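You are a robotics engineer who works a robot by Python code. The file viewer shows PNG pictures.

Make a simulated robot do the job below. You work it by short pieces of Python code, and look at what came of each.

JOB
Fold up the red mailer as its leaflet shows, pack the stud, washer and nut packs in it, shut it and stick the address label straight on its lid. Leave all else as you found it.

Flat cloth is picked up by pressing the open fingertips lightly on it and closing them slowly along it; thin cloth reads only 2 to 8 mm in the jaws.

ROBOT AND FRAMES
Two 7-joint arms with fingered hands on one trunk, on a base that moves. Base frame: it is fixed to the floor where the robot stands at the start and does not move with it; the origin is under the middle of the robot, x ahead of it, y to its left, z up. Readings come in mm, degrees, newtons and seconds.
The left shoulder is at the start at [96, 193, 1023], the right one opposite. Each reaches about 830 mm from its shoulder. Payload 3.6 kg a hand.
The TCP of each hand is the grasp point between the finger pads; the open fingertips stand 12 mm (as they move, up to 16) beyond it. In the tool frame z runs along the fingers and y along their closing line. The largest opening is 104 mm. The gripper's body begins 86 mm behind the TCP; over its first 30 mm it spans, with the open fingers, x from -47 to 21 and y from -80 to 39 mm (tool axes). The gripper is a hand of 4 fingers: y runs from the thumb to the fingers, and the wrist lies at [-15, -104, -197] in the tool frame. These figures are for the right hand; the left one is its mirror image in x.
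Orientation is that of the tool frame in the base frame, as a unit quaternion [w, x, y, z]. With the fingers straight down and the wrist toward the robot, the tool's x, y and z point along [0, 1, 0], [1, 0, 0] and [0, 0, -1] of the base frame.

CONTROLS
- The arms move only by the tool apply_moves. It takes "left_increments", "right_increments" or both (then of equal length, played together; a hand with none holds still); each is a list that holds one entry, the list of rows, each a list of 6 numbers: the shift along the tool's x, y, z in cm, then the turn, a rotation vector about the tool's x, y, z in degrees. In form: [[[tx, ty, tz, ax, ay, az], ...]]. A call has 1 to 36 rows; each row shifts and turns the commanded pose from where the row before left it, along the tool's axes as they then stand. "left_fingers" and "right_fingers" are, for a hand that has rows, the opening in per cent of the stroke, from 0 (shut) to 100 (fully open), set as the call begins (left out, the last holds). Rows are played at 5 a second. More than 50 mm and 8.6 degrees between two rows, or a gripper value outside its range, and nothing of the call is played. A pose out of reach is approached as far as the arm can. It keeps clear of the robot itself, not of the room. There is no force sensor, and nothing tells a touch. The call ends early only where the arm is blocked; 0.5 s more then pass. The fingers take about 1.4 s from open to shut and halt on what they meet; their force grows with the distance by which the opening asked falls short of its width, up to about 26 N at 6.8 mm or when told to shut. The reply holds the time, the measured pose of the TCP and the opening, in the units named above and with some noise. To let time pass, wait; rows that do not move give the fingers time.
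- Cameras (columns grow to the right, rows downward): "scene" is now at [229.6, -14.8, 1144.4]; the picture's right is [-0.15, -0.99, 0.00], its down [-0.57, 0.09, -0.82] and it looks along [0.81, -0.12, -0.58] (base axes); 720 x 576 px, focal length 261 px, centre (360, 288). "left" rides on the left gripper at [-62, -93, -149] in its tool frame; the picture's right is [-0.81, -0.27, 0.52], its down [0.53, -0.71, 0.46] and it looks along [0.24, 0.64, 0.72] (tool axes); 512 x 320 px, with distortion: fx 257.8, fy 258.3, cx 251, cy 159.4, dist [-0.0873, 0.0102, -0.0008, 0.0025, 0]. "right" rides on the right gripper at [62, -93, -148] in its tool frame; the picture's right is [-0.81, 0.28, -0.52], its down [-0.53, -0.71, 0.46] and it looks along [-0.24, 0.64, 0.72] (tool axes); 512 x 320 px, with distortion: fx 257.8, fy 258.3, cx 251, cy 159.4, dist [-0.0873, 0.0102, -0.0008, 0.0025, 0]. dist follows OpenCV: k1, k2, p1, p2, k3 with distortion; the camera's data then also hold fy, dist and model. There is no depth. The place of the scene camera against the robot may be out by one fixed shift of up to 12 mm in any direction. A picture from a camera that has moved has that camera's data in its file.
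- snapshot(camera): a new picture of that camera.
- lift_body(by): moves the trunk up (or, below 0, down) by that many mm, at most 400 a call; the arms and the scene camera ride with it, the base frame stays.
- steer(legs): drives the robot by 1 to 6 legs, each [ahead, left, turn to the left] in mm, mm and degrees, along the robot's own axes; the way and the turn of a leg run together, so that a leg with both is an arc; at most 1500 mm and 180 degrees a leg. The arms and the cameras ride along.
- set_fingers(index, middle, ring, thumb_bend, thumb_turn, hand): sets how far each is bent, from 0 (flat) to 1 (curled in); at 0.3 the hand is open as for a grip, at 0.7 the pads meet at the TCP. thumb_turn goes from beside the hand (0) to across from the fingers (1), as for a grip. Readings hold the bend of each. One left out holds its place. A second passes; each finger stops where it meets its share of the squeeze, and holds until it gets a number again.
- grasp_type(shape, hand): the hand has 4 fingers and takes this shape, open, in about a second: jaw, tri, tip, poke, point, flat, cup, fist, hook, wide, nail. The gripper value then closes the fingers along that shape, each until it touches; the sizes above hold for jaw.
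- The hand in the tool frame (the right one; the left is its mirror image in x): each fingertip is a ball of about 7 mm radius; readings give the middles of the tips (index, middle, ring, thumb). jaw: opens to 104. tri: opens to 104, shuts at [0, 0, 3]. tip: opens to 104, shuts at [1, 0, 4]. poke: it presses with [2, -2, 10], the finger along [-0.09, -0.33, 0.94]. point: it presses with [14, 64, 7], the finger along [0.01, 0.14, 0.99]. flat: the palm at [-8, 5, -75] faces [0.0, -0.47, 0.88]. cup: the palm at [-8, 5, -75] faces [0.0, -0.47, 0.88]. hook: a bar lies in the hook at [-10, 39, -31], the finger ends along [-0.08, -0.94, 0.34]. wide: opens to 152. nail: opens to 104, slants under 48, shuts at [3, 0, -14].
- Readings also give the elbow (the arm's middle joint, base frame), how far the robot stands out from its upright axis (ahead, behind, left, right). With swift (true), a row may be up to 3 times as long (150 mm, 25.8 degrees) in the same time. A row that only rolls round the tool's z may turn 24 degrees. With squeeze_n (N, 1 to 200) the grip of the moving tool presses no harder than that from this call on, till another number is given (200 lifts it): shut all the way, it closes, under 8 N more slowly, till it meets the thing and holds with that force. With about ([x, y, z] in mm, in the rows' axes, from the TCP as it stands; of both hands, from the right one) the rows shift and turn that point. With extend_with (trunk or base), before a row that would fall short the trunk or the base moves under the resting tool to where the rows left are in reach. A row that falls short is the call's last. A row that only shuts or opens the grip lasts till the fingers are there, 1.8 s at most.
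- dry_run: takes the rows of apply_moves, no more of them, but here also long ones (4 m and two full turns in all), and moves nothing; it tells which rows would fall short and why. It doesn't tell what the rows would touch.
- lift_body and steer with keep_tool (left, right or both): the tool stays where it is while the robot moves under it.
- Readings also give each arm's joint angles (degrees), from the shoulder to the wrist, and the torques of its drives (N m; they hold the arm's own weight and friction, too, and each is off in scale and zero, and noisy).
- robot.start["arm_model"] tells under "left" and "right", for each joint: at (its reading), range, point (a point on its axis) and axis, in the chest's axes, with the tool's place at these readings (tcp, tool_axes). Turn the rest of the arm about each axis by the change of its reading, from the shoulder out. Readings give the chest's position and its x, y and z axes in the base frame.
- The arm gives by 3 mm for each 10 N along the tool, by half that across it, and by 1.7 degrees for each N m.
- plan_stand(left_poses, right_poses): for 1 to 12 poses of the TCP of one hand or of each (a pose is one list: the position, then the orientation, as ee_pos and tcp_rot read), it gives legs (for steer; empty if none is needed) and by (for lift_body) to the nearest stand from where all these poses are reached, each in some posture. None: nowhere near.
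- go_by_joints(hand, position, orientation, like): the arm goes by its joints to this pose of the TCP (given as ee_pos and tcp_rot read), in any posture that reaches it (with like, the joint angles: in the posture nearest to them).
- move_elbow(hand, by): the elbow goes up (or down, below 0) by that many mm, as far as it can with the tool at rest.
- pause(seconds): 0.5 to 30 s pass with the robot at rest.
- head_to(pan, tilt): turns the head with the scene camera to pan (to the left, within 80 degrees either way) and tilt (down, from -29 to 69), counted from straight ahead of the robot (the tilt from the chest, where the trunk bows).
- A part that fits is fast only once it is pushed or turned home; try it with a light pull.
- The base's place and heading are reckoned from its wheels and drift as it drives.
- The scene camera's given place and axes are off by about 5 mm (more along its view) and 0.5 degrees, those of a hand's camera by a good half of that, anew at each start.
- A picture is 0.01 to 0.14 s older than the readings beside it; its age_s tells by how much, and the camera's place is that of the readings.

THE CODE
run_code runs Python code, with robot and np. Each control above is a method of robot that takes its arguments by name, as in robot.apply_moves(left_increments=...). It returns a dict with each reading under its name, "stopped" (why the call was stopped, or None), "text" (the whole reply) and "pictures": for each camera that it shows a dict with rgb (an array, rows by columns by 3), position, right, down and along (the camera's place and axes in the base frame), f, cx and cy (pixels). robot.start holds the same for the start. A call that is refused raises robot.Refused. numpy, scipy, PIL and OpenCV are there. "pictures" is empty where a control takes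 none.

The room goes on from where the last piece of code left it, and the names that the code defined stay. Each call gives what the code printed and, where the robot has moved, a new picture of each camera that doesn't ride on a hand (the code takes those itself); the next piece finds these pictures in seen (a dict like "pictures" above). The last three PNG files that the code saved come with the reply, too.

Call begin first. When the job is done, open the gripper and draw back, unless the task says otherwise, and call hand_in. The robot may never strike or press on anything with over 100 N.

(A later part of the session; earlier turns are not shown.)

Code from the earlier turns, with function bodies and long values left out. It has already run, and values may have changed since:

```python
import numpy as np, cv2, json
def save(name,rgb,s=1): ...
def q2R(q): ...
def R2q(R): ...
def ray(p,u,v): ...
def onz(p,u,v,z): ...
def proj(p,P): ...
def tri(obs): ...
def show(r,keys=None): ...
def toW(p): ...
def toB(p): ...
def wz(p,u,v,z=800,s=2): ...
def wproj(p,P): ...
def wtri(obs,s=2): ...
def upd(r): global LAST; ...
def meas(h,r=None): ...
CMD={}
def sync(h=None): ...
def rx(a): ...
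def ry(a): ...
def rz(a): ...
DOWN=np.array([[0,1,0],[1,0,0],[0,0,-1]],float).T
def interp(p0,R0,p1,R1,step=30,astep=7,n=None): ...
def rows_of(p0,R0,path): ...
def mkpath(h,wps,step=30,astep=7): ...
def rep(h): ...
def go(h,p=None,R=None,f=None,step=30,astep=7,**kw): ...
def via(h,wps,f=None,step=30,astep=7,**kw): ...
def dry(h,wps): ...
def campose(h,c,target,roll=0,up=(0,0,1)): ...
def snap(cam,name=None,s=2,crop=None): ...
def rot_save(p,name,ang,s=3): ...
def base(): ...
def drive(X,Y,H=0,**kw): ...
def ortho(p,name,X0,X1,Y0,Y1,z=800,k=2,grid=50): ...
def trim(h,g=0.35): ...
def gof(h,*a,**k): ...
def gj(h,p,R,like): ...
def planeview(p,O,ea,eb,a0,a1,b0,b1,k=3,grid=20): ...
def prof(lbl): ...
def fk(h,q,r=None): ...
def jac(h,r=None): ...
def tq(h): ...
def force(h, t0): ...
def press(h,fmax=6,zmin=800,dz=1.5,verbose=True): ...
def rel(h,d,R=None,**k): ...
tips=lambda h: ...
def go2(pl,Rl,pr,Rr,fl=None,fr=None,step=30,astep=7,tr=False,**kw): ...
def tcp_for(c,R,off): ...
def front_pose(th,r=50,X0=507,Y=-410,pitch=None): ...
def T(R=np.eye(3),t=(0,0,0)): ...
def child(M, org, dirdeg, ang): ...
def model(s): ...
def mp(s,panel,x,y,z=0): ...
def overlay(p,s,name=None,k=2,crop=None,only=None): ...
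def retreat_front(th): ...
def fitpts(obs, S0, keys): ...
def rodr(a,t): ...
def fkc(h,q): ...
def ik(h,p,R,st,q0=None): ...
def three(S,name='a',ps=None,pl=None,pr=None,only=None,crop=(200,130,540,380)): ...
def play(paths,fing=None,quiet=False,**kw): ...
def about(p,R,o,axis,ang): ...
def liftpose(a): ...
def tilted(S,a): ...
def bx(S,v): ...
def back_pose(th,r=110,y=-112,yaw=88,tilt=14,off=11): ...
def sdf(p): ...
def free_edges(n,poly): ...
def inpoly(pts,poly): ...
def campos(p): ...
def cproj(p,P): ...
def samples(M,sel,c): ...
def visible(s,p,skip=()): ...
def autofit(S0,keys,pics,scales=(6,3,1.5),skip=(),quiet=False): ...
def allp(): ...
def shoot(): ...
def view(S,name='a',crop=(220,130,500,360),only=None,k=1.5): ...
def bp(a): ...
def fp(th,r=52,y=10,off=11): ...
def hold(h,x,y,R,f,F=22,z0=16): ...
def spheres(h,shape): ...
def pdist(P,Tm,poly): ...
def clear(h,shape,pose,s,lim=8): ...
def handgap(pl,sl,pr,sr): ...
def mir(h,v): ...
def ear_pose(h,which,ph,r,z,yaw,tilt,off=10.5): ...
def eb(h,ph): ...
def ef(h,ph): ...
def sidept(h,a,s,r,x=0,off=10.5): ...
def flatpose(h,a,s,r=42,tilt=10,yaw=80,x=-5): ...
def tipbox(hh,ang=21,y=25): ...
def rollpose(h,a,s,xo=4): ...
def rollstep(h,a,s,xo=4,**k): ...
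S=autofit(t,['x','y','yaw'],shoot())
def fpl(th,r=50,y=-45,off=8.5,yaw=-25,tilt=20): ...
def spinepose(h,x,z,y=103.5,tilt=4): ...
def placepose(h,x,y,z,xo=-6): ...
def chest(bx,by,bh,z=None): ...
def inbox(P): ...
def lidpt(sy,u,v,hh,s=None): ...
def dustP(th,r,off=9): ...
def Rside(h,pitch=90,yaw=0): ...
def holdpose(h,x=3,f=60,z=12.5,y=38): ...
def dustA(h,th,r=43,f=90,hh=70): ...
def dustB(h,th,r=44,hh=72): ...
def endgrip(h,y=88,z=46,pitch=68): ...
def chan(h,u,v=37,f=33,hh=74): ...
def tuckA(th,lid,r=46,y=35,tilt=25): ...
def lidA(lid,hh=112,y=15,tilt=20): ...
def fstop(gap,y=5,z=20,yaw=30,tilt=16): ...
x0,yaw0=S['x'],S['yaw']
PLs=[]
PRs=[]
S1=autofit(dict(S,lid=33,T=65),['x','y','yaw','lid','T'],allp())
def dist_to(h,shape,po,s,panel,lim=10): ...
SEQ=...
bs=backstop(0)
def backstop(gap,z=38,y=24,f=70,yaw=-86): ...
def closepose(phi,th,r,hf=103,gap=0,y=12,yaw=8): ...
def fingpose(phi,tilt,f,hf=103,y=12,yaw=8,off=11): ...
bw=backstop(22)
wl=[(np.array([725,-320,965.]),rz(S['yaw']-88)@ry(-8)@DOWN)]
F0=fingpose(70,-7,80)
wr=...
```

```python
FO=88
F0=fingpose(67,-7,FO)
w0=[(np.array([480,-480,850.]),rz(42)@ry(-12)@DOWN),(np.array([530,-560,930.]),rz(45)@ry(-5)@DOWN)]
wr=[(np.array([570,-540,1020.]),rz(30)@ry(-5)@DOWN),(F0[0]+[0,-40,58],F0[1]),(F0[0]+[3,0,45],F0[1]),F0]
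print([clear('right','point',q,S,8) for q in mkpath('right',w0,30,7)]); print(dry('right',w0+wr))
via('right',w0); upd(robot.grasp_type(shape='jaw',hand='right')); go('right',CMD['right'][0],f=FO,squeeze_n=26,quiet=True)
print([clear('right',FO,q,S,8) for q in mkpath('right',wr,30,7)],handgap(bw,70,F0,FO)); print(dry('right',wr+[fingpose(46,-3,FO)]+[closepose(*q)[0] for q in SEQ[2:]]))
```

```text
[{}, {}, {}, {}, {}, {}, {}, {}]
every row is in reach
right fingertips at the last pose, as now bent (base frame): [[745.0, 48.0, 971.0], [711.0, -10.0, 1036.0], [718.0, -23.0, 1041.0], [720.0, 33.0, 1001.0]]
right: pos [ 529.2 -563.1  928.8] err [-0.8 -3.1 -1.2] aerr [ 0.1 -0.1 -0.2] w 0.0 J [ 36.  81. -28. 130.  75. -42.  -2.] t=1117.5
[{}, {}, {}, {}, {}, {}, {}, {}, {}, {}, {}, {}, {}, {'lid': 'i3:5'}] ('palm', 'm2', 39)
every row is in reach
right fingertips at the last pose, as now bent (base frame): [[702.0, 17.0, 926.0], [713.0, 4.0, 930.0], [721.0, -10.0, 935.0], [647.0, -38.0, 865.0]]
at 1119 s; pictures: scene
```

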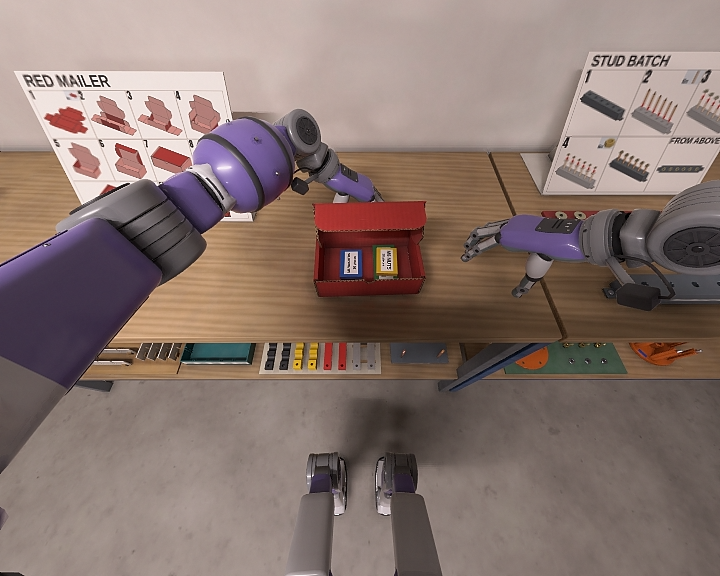

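```python
shoot(); S1=autofit(S,['x','y','yaw','lid','T'],allp()); view(S1,'v0',crop=(220,130,500,360))
S.update(lid=S1['lid'],T=S1['T'])
F0=fingpose(180-87-S['lid']+4,-7,FO)
wr=[(np.array([570,-540,1020.]),rz(30)@ry(-5)@DOWN),(F0[0]+[0,-40,58],F0[1]),(F0[0]+[3,0,45],F0[1])]
via('right',wr); trim('right'); gof('right',*F0,step=12)
shoot(); view(S,'v',crop=(220,130,500,360))
```

```text
{'x': 627.6, 'y': -356.6, 'yaw': 0.6, 'lid': 30.1, 'T': 68.8} inliers 234 / 566
right: pos [ 616.  -342.  1023.7] err [-0.9  2.   0.8] aerr [ 0.1 -0.2 -0.2] w 93.6 J [  93.   23.  -62.  113.   49. -103.   63.] t=1122.4
right: pos [ 613.5 -344.6  976.5] err [-0.5 -0.6 -1.4] aerr [ 0.1 -0.2 -0.2] w 93.5 J [ 89.  24. -66. 114.  44. -98.  64.] t=1123.6
at 1124 s; pictures: scene, v0.png, v.png
```

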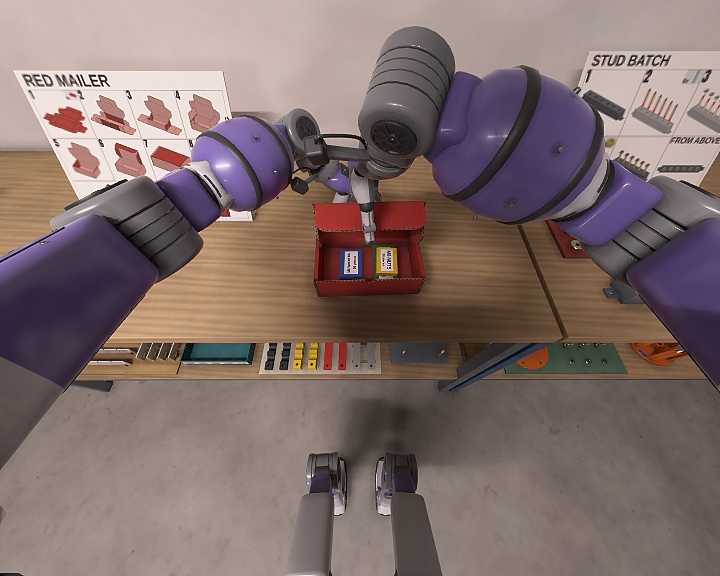

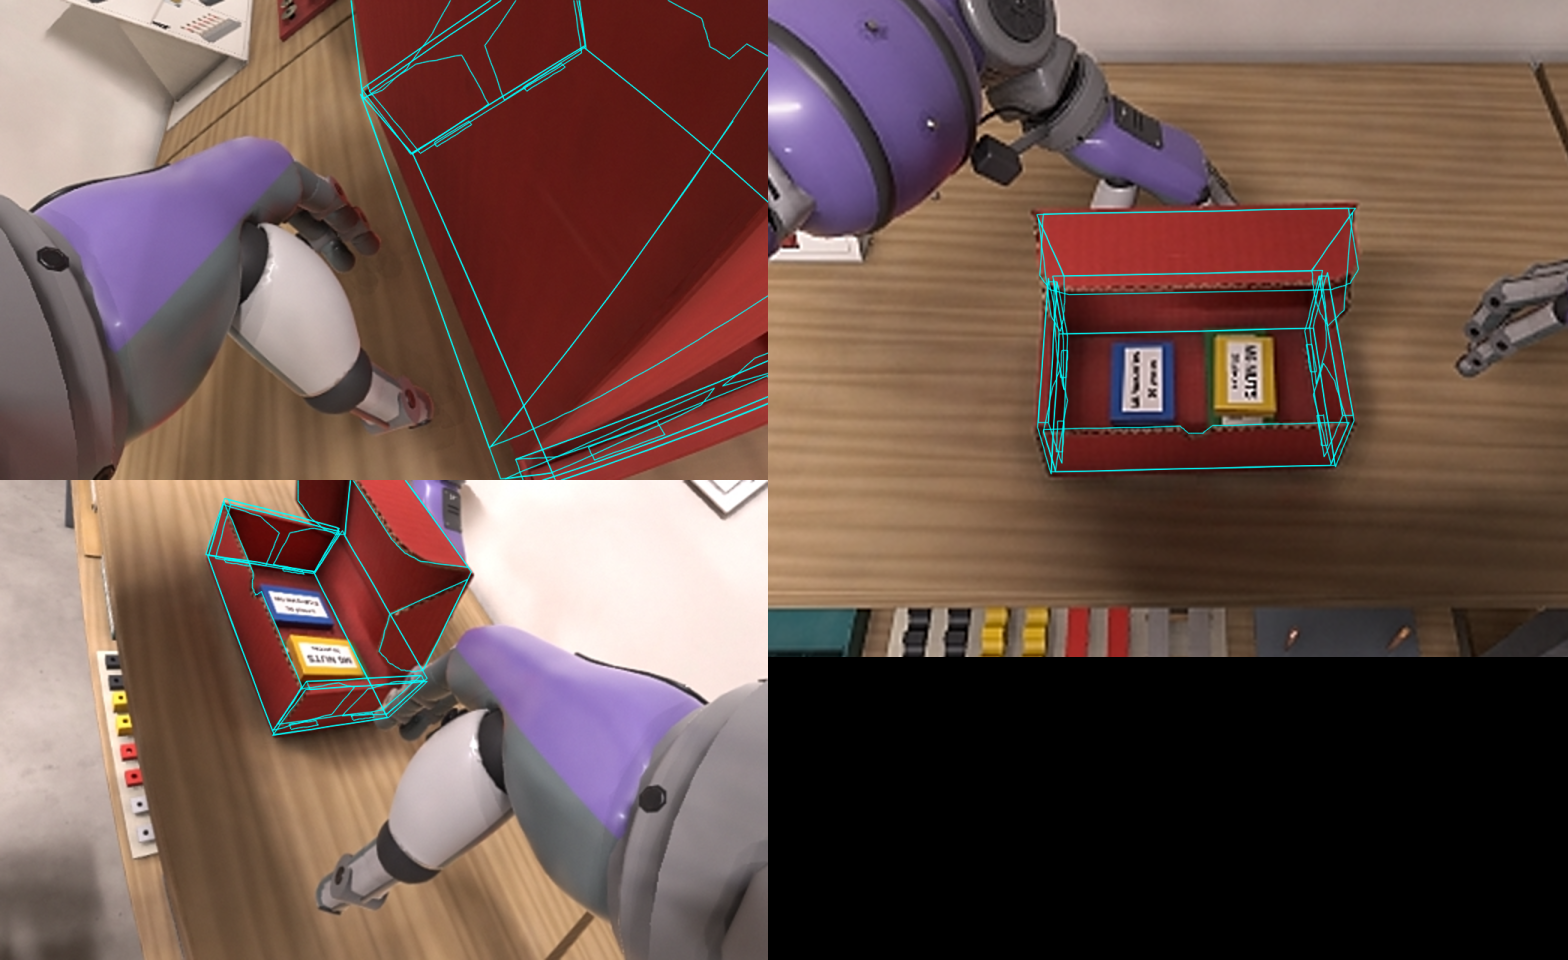

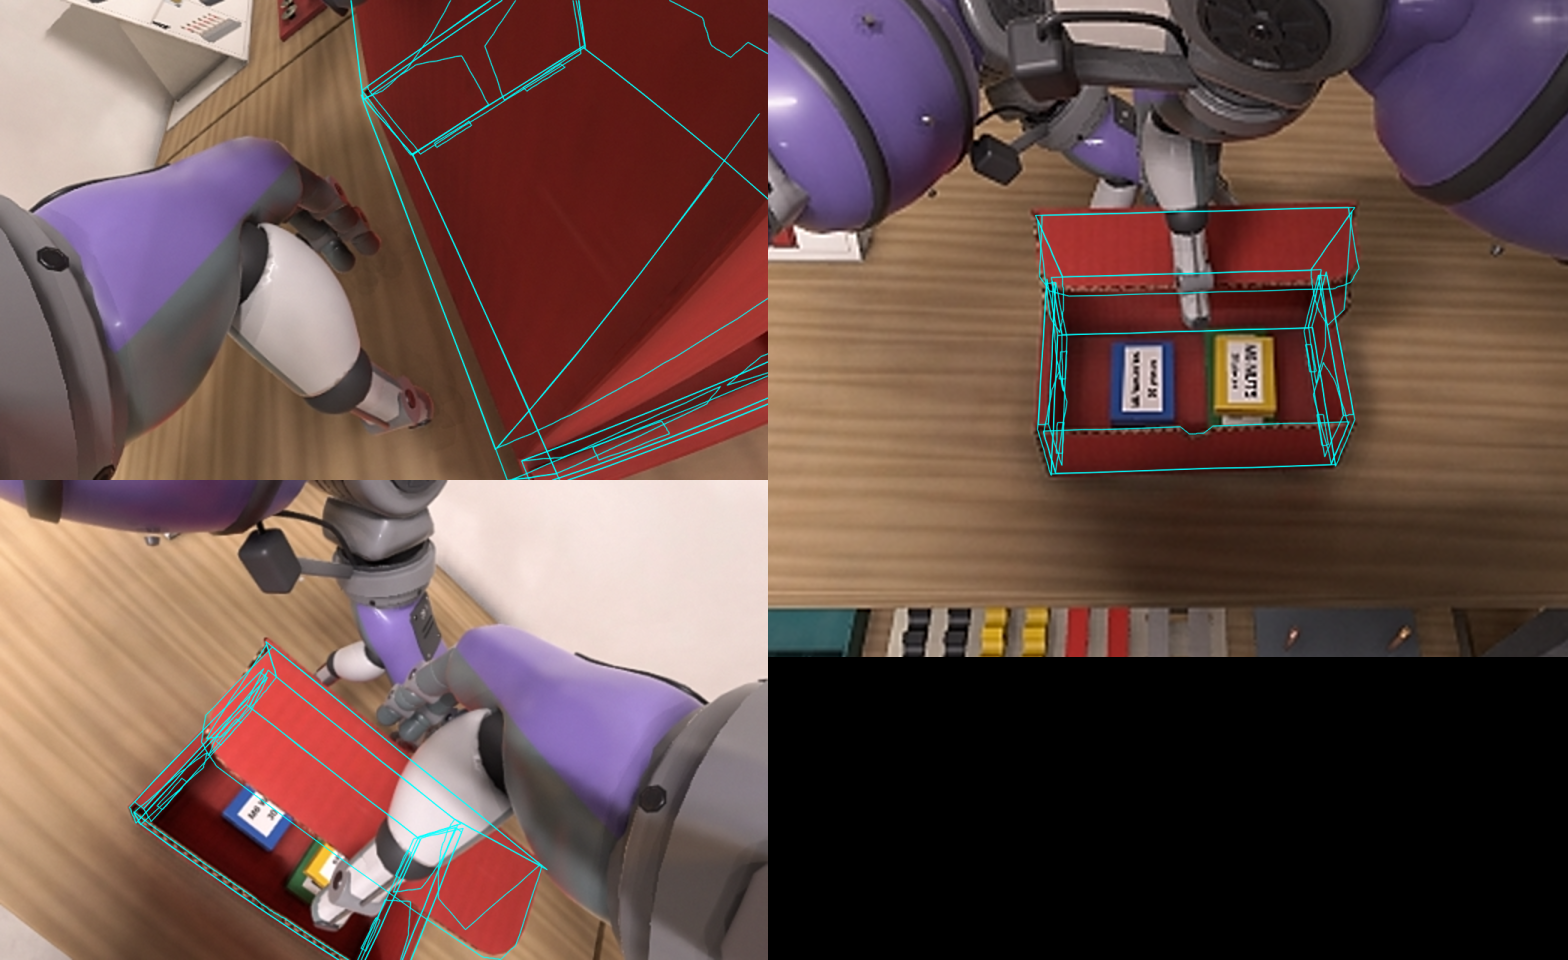

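```python
S.update(x=626,B=88,yaw=0.8)
via('right',[fingpose(p_,t_,FO,hf=h_) for p_,t_,h_ in ((62,-7,103),(57,-6,103),(52,-5,103),(48,-4,103),(44,-3,103))],step=6,astep=3)
shoot(); S1=autofit(dict(S,lid=47),['x','y','yaw','lid','T'],allp()); view(S1,'v',crop=(220,130,500,360))
```

```text
right: pos [ 575.7 -345.   954.7] err [ 0.6 -0.6 -0. ] aerr [ 0.1  0.3 -0.1] w 93.6 J [  84.   27.  -69.  124.   36. -100.   70.] t=1126.0
{'x': 627.5, 'y': -356.0, 'yaw': 0.7, 'lid': 46.6, 'T': 70.3} inliers 208 / 379
at 1126 s; pictures: scene, v.png
```

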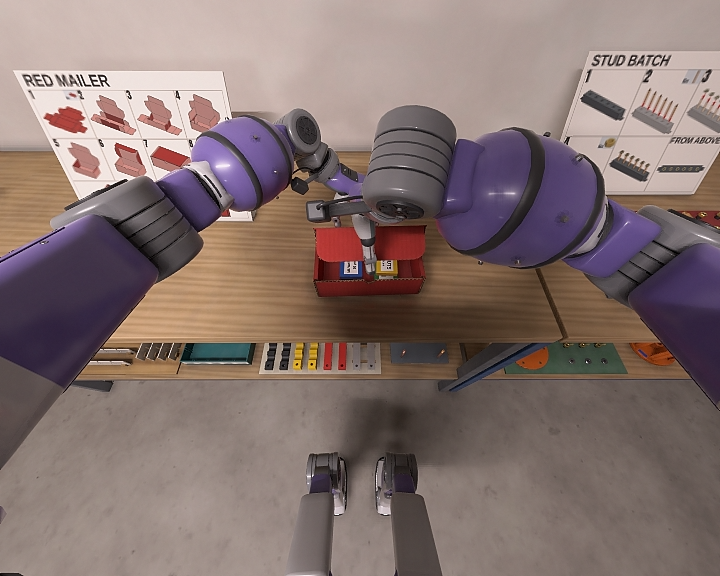

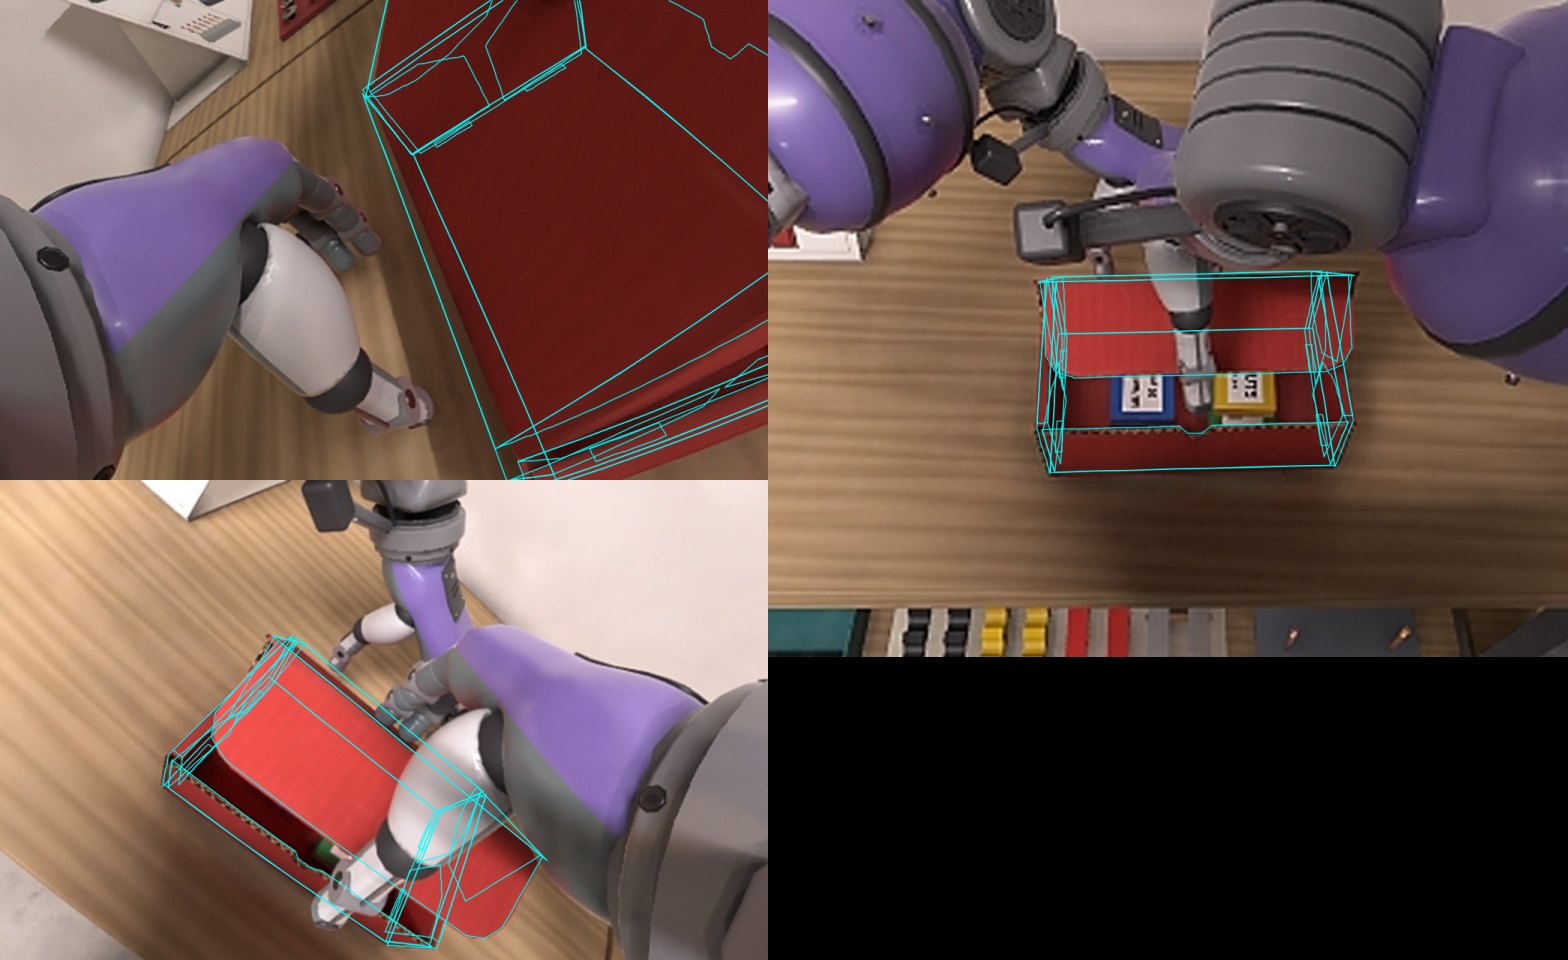

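```python
S.update(x=626.5,y=-356.2,yaw=0.7,lid=47,T=69)
gof('left',*backstop(6),step=8,quiet=True); gof('left',*backstop(-1),step=3)
def cstep(*q,**k):
    po,f,s,tilt=closepose(*q,**k); go('right',*po,f=f,step=4,astep=3,quiet=True); return s
for f_ in (78,68):
    go('right',*fingpose(44,-4,f_),f=f_,step=4,quiet=True)
s=cstep(44,67,46,103,2)
s=cstep(43,72,45,103,0)
s=cstep(41,80,44,103,0)
print(LAST['right_grip_width'],LAST['right_fingertips'])
shoot(); S1=autofit(s,['x','y','yaw','lid','T'],allp()); print(s['lid'],s['T']); view(S1,'v',crop=(220,130,500,360))
```

```text
left: pos [ 710.2 -332.4  843.8] err [ 0.  -0.9 -0.7] aerr [ 0.1 -0.   0.3] w 74.0 J [ 87.  19. -69.  60.  92. -62. -56.] t=1128.0
51.8 [[4.9, 33.9, 4.5], [-11.6, 33.5, 4.5], [-27.3, 30.3, -0.2], [0.2, -34.2, 3.8]]
{'x': 628.4, 'y': -355.9, 'yaw': 1.3, 'lid': 52.9, 'T': 78.9} inliers 171 / 311
51 80
at 1133 s; pictures: scene, v.png
```

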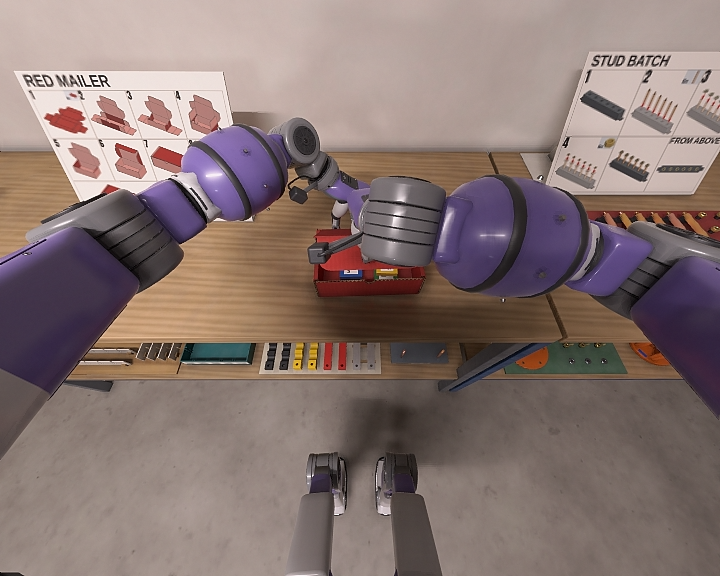

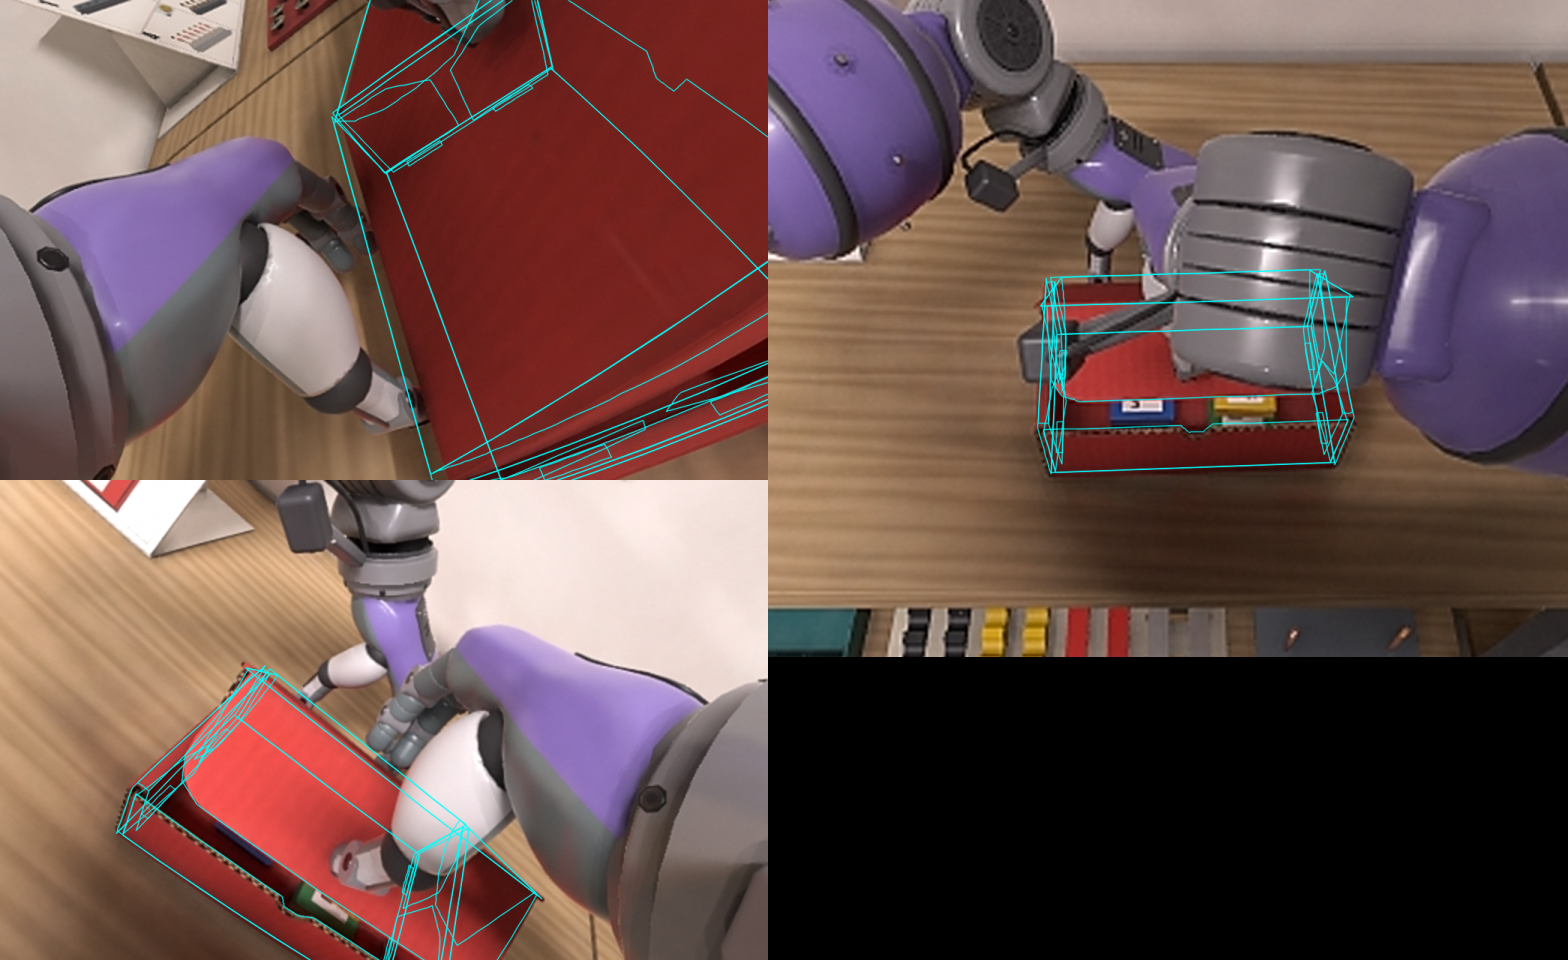

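```python
for q in ((40,87,42),(38,95,39),(36,102,36),(34,109,34)): s=cstep(*q)
print(LAST['right_grip_width'],LAST['right_fingertips']); rep('right')
shoot(); S1=autofit(s,['x','y','yaw','lid','T'],allp()); print(s['lid'],s['T']); view(S1,'v',crop=(220,130,500,360))
print('tuck tip',inbox(mp(S1,'T',57,0,-1.5)))
```

```text
37.7 [[5.8, 24.9, 4.5], [-10.9, 24.1, 4.0], [-27.7, 20.3, 0.5], [-0.2, -27.5, 3.2]]
right: pos [ 588.3 -342.6  927. ] err [-2.1 -2.2  1. ] aerr [-0.   0.1  0.1] w 37.7 J [ 77.  30. -89. 130. -12. -93.  80.] t=1136.3
{'x': 630.6, 'y': -357.5, 'yaw': 1.5, 'lid': 56.7, 'T': 102.9} inliers 123 / 349
58 109
tuck tip [-55.5  -2.2  88.4]
at 1136 s; pictures: scene, v.png
```

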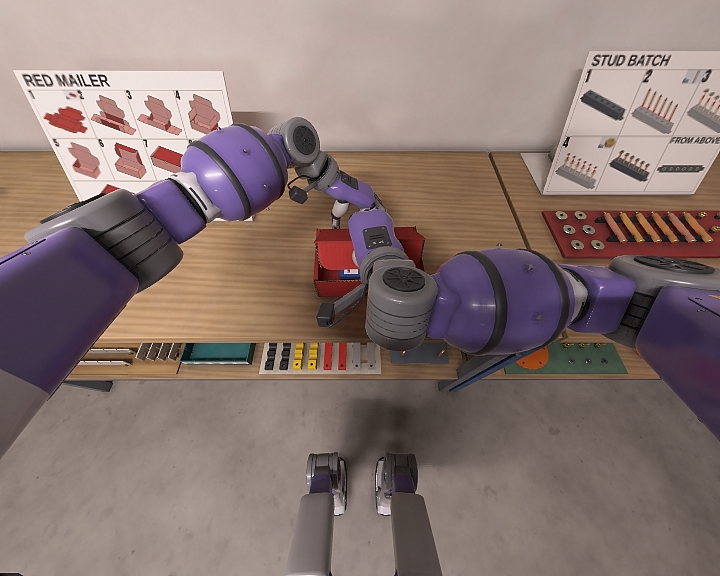

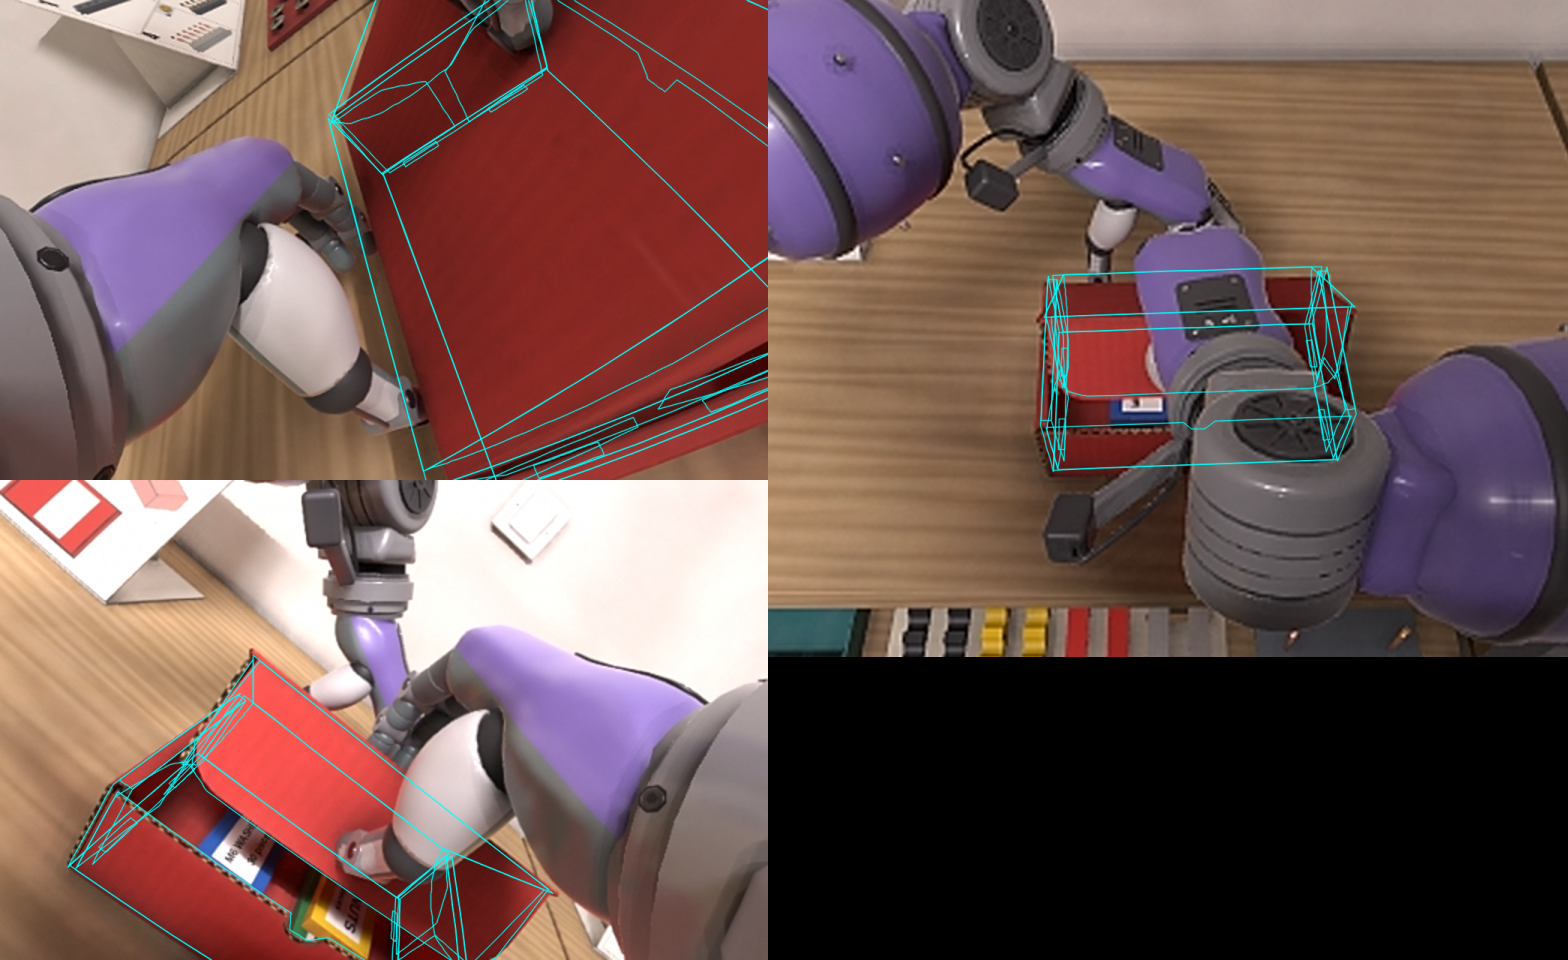

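```python
for q in ((31,111,33),(28,111,33),(25.5,111,33)): s=cstep(*q)
print(LAST['right_grip_width']); rep('right')
shoot(); S1=autofit(dict(s,T=105),['x','y','yaw','lid','T'],allp()); print(s['lid'],s['T']); view(S1,'v',crop=(220,130,500,360))
print('tuck tip',inbox(mp(S1,'T',57,0,-1.5)),'wall',inbox(mp(S1,'F',65,0,1.5))); snap('right','r',s=3)
```

```text
35.8
right: pos [ 583.4 -340.9  909.9] err [-0.3 -0.6 -0.2] aerr [ 0.   0.2 -0.2] w 35.8 J [ 73.  30. -95. 127. -28. -92.  84.] t=1139.1
{'x': 628.3, 'y': -356.8, 'yaw': 0.8, 'lid': 67.6, 'T': 94.8} inliers 143 / 286
66.5 111
tuck tip [-67.4  -0.7  66.1] wall [-65.5  -0.7  65. ]
at 1139 s; pictures: scene, v.png, r.png
```

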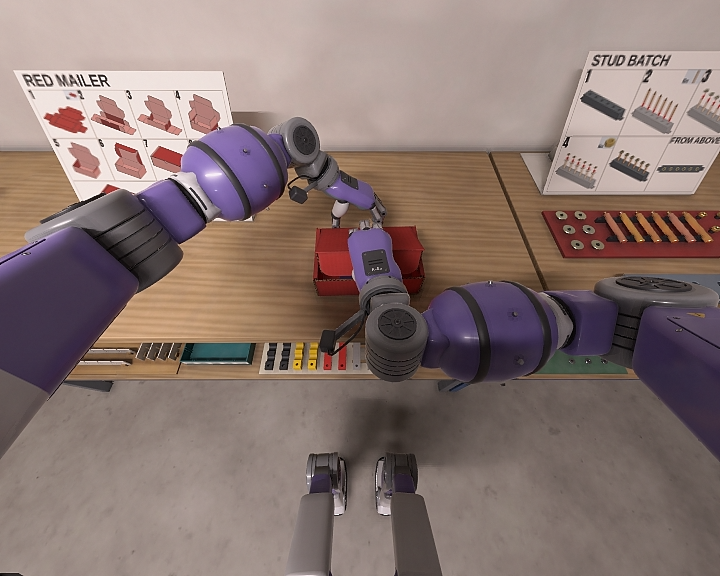

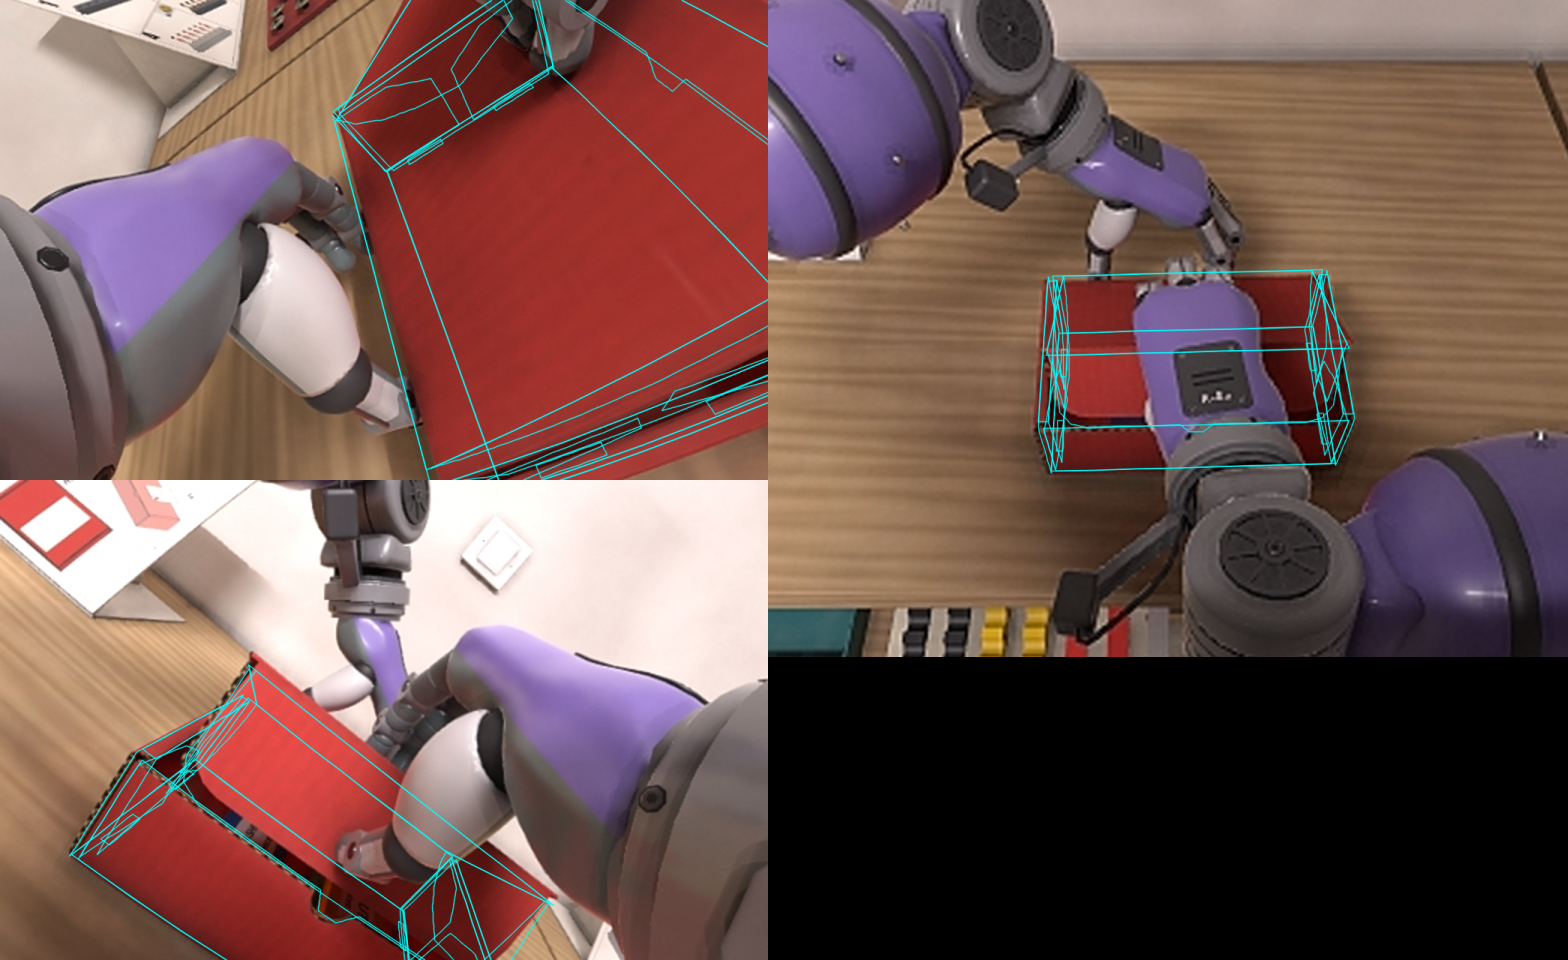

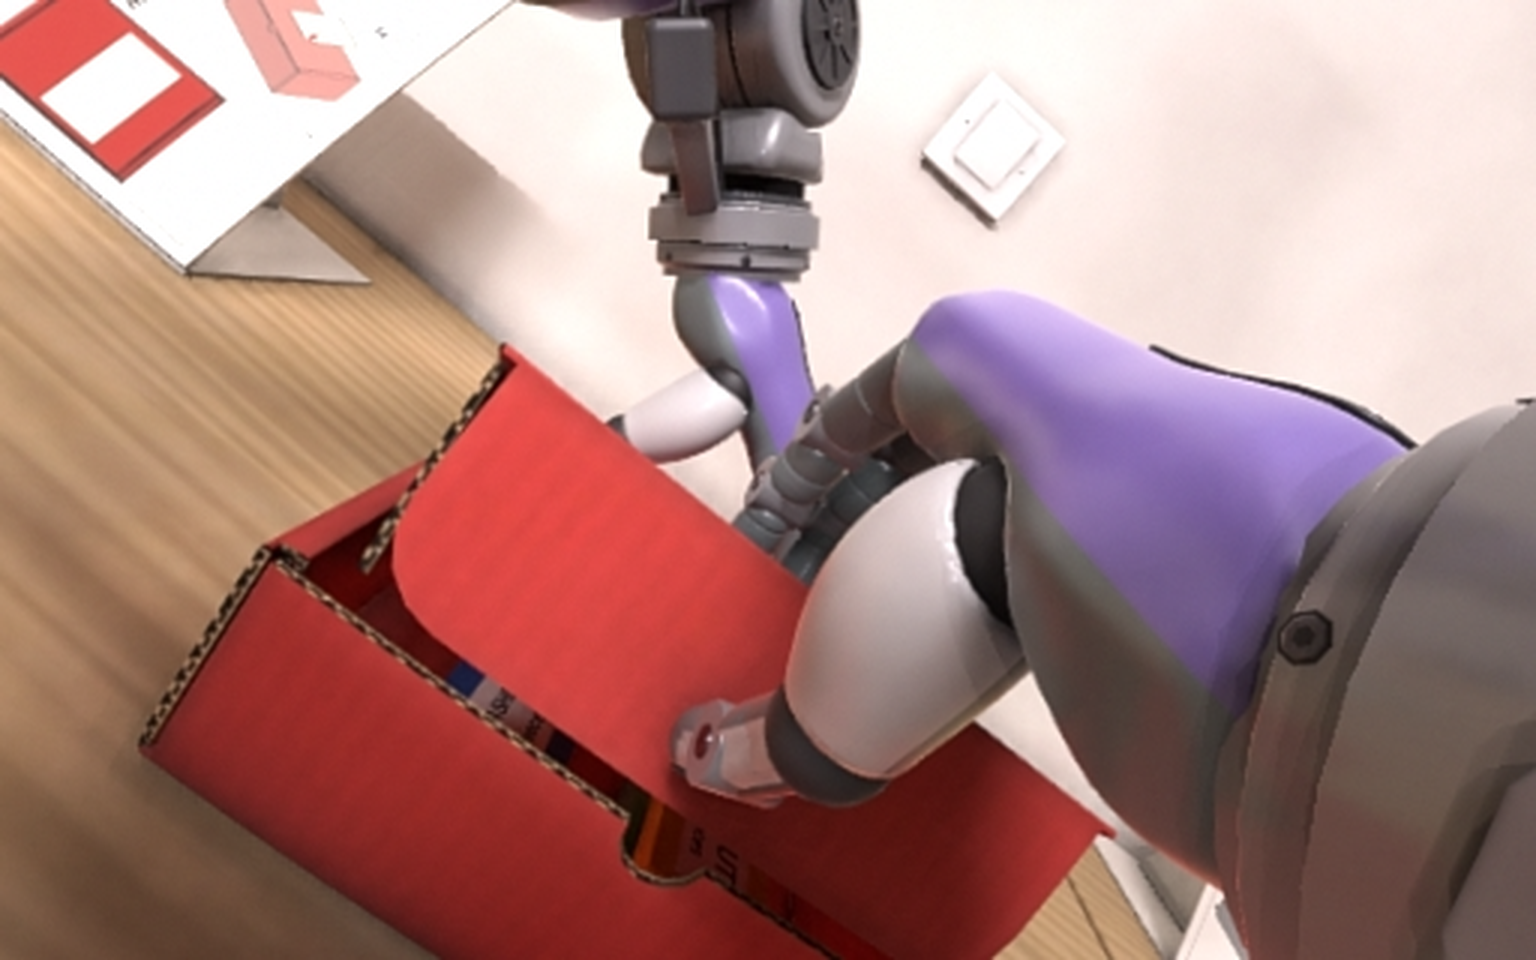

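```python
for q in ((23,110,32),(20.5,109,31),(18,107,29)): s=cstep(*q)
print(LAST['right_grip_width']); rep('right'); print([inbox(t).round().tolist() for t in tips('right')])
shoot(); view(None,'v',crop=(220,130,500,360)); snap('right','r',s=3)
```

```text
36.5
right: pos [ 578.4 -342.1  898.9] err [ 0.1 -1.9  1.1] aerr [ 0.2 -0.3 -0.2] w 36.5 J [ 72.  30. -98. 126. -34. -93.  86.] t=1141.4
[[-27.0, 25.0, 107.0], [-26.0, 9.0, 108.0], [-29.0, -7.0, 109.0], [-67.0, 13.0, 76.0]]
at 1141 s; pictures: scene, v.png, r.png
```

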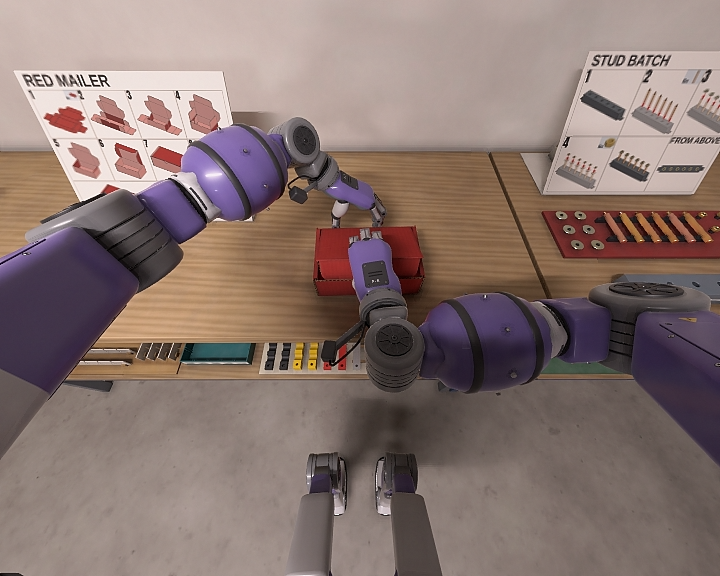

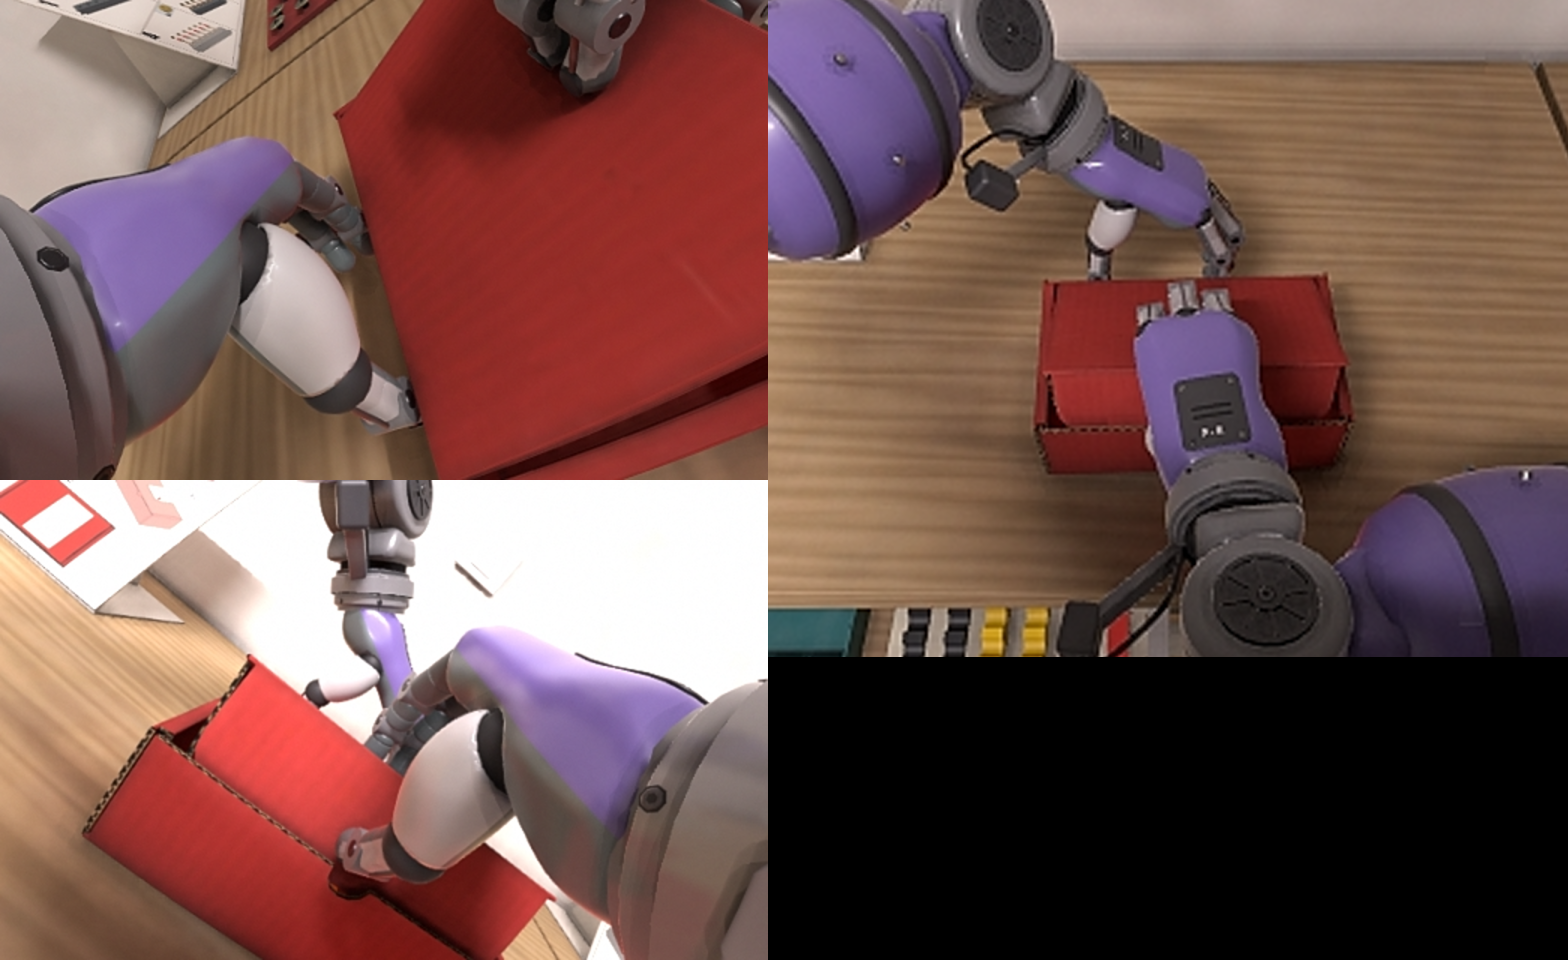

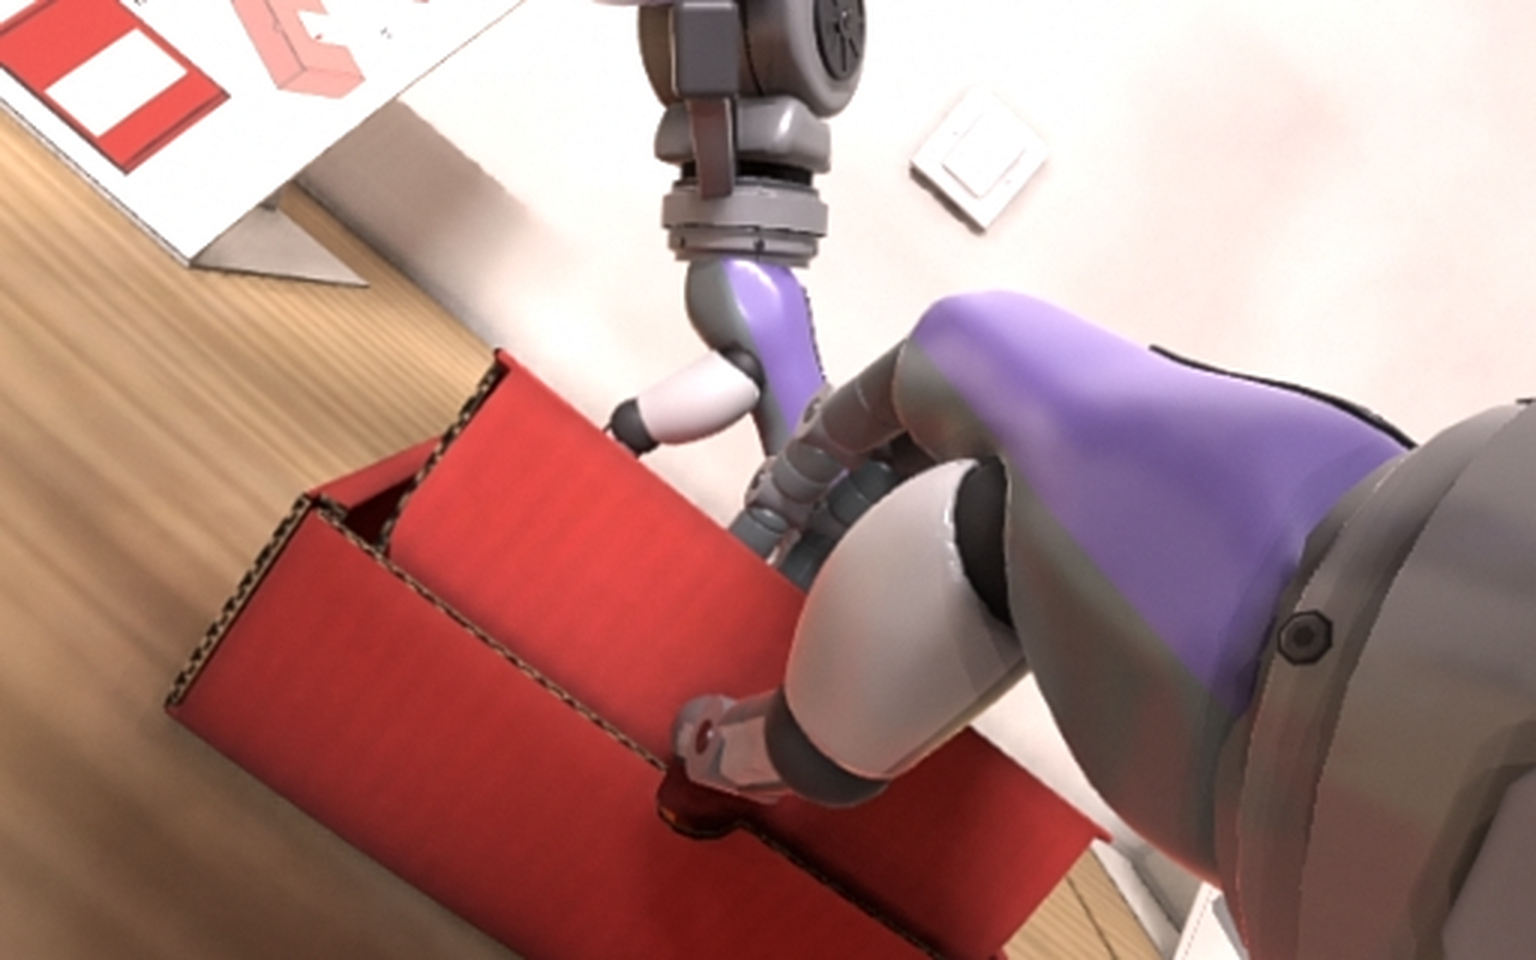

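```python
def downpose(phi,f,tx,hf=103,y=12,yaw=8):
    s=dict(S,lid=180-S['B']-phi); Fp=inbox(mp(s,'lid',hf,0,-10.5)); L=(15+1.04*f)*np.cos(np.radians(yaw))
    tilt=np.degrees(np.arccos(np.clip((Fp[0]-tx)/L,-1,1)))
    R=rz(S['yaw'])@ry(-tilt)@rz(yaw)@DOWN
    return (tcp_for(bx(S,[Fp[0],y,Fp[2]]),R,np.array([-8,7+0.52*f,4])),R),tilt
fD=44
PP=[downpose(p_,fD,tx) for p_,tx in ((17,-77),(15,-80),(12,-80.5),(9,-80.5),(6,-80),(3,-80))]
for (po,t),p_ in zip(PP,(17,15,12,9,6,3)): print(p_,round(t),clear('right',fD,po,dict(S,lid=92-p_,T=90+0.6*p_),5))
play({'right':[p for p,t in PP]},{'right':fD})
print([inbox(t).round().tolist() for t in tips('right')])
shoot(); view(None,'v',crop=(220,130,500,360)); snap('right','r',s=3)
```

```text
17 33 {'F': 't3:3', 'lid': 'i3:-2'}
15 30 {'F': 't3:5', 'lid': 'i3:-2'}
12 33 {'F': 't3:2', 'lid': 'i3:-2'}
9 35 {'F': 't3:2', 'lid': 'i3:-2'}
6 38 {'F': 't3:2', 'lid': 'i3:-2'}
3 39 {'F': 't3:2', 'lid': 'i3:-2'}
right: pos [ 567.1 -343.1  867.6] err [ 0.5 -2.  -0.3] aerr [-0.  -0.3  0. ] w 45.3 J [  68.   29. -101.  122.  -38.  -91.   90.] t=1143.2
[[-34.0, 26.0, 82.0], [-33.0, 9.0, 82.0], [-37.0, -7.0, 83.0], [-81.0, 11.0, 44.0]]
at 1143 s; pictures: scene, v.png, r.png
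```

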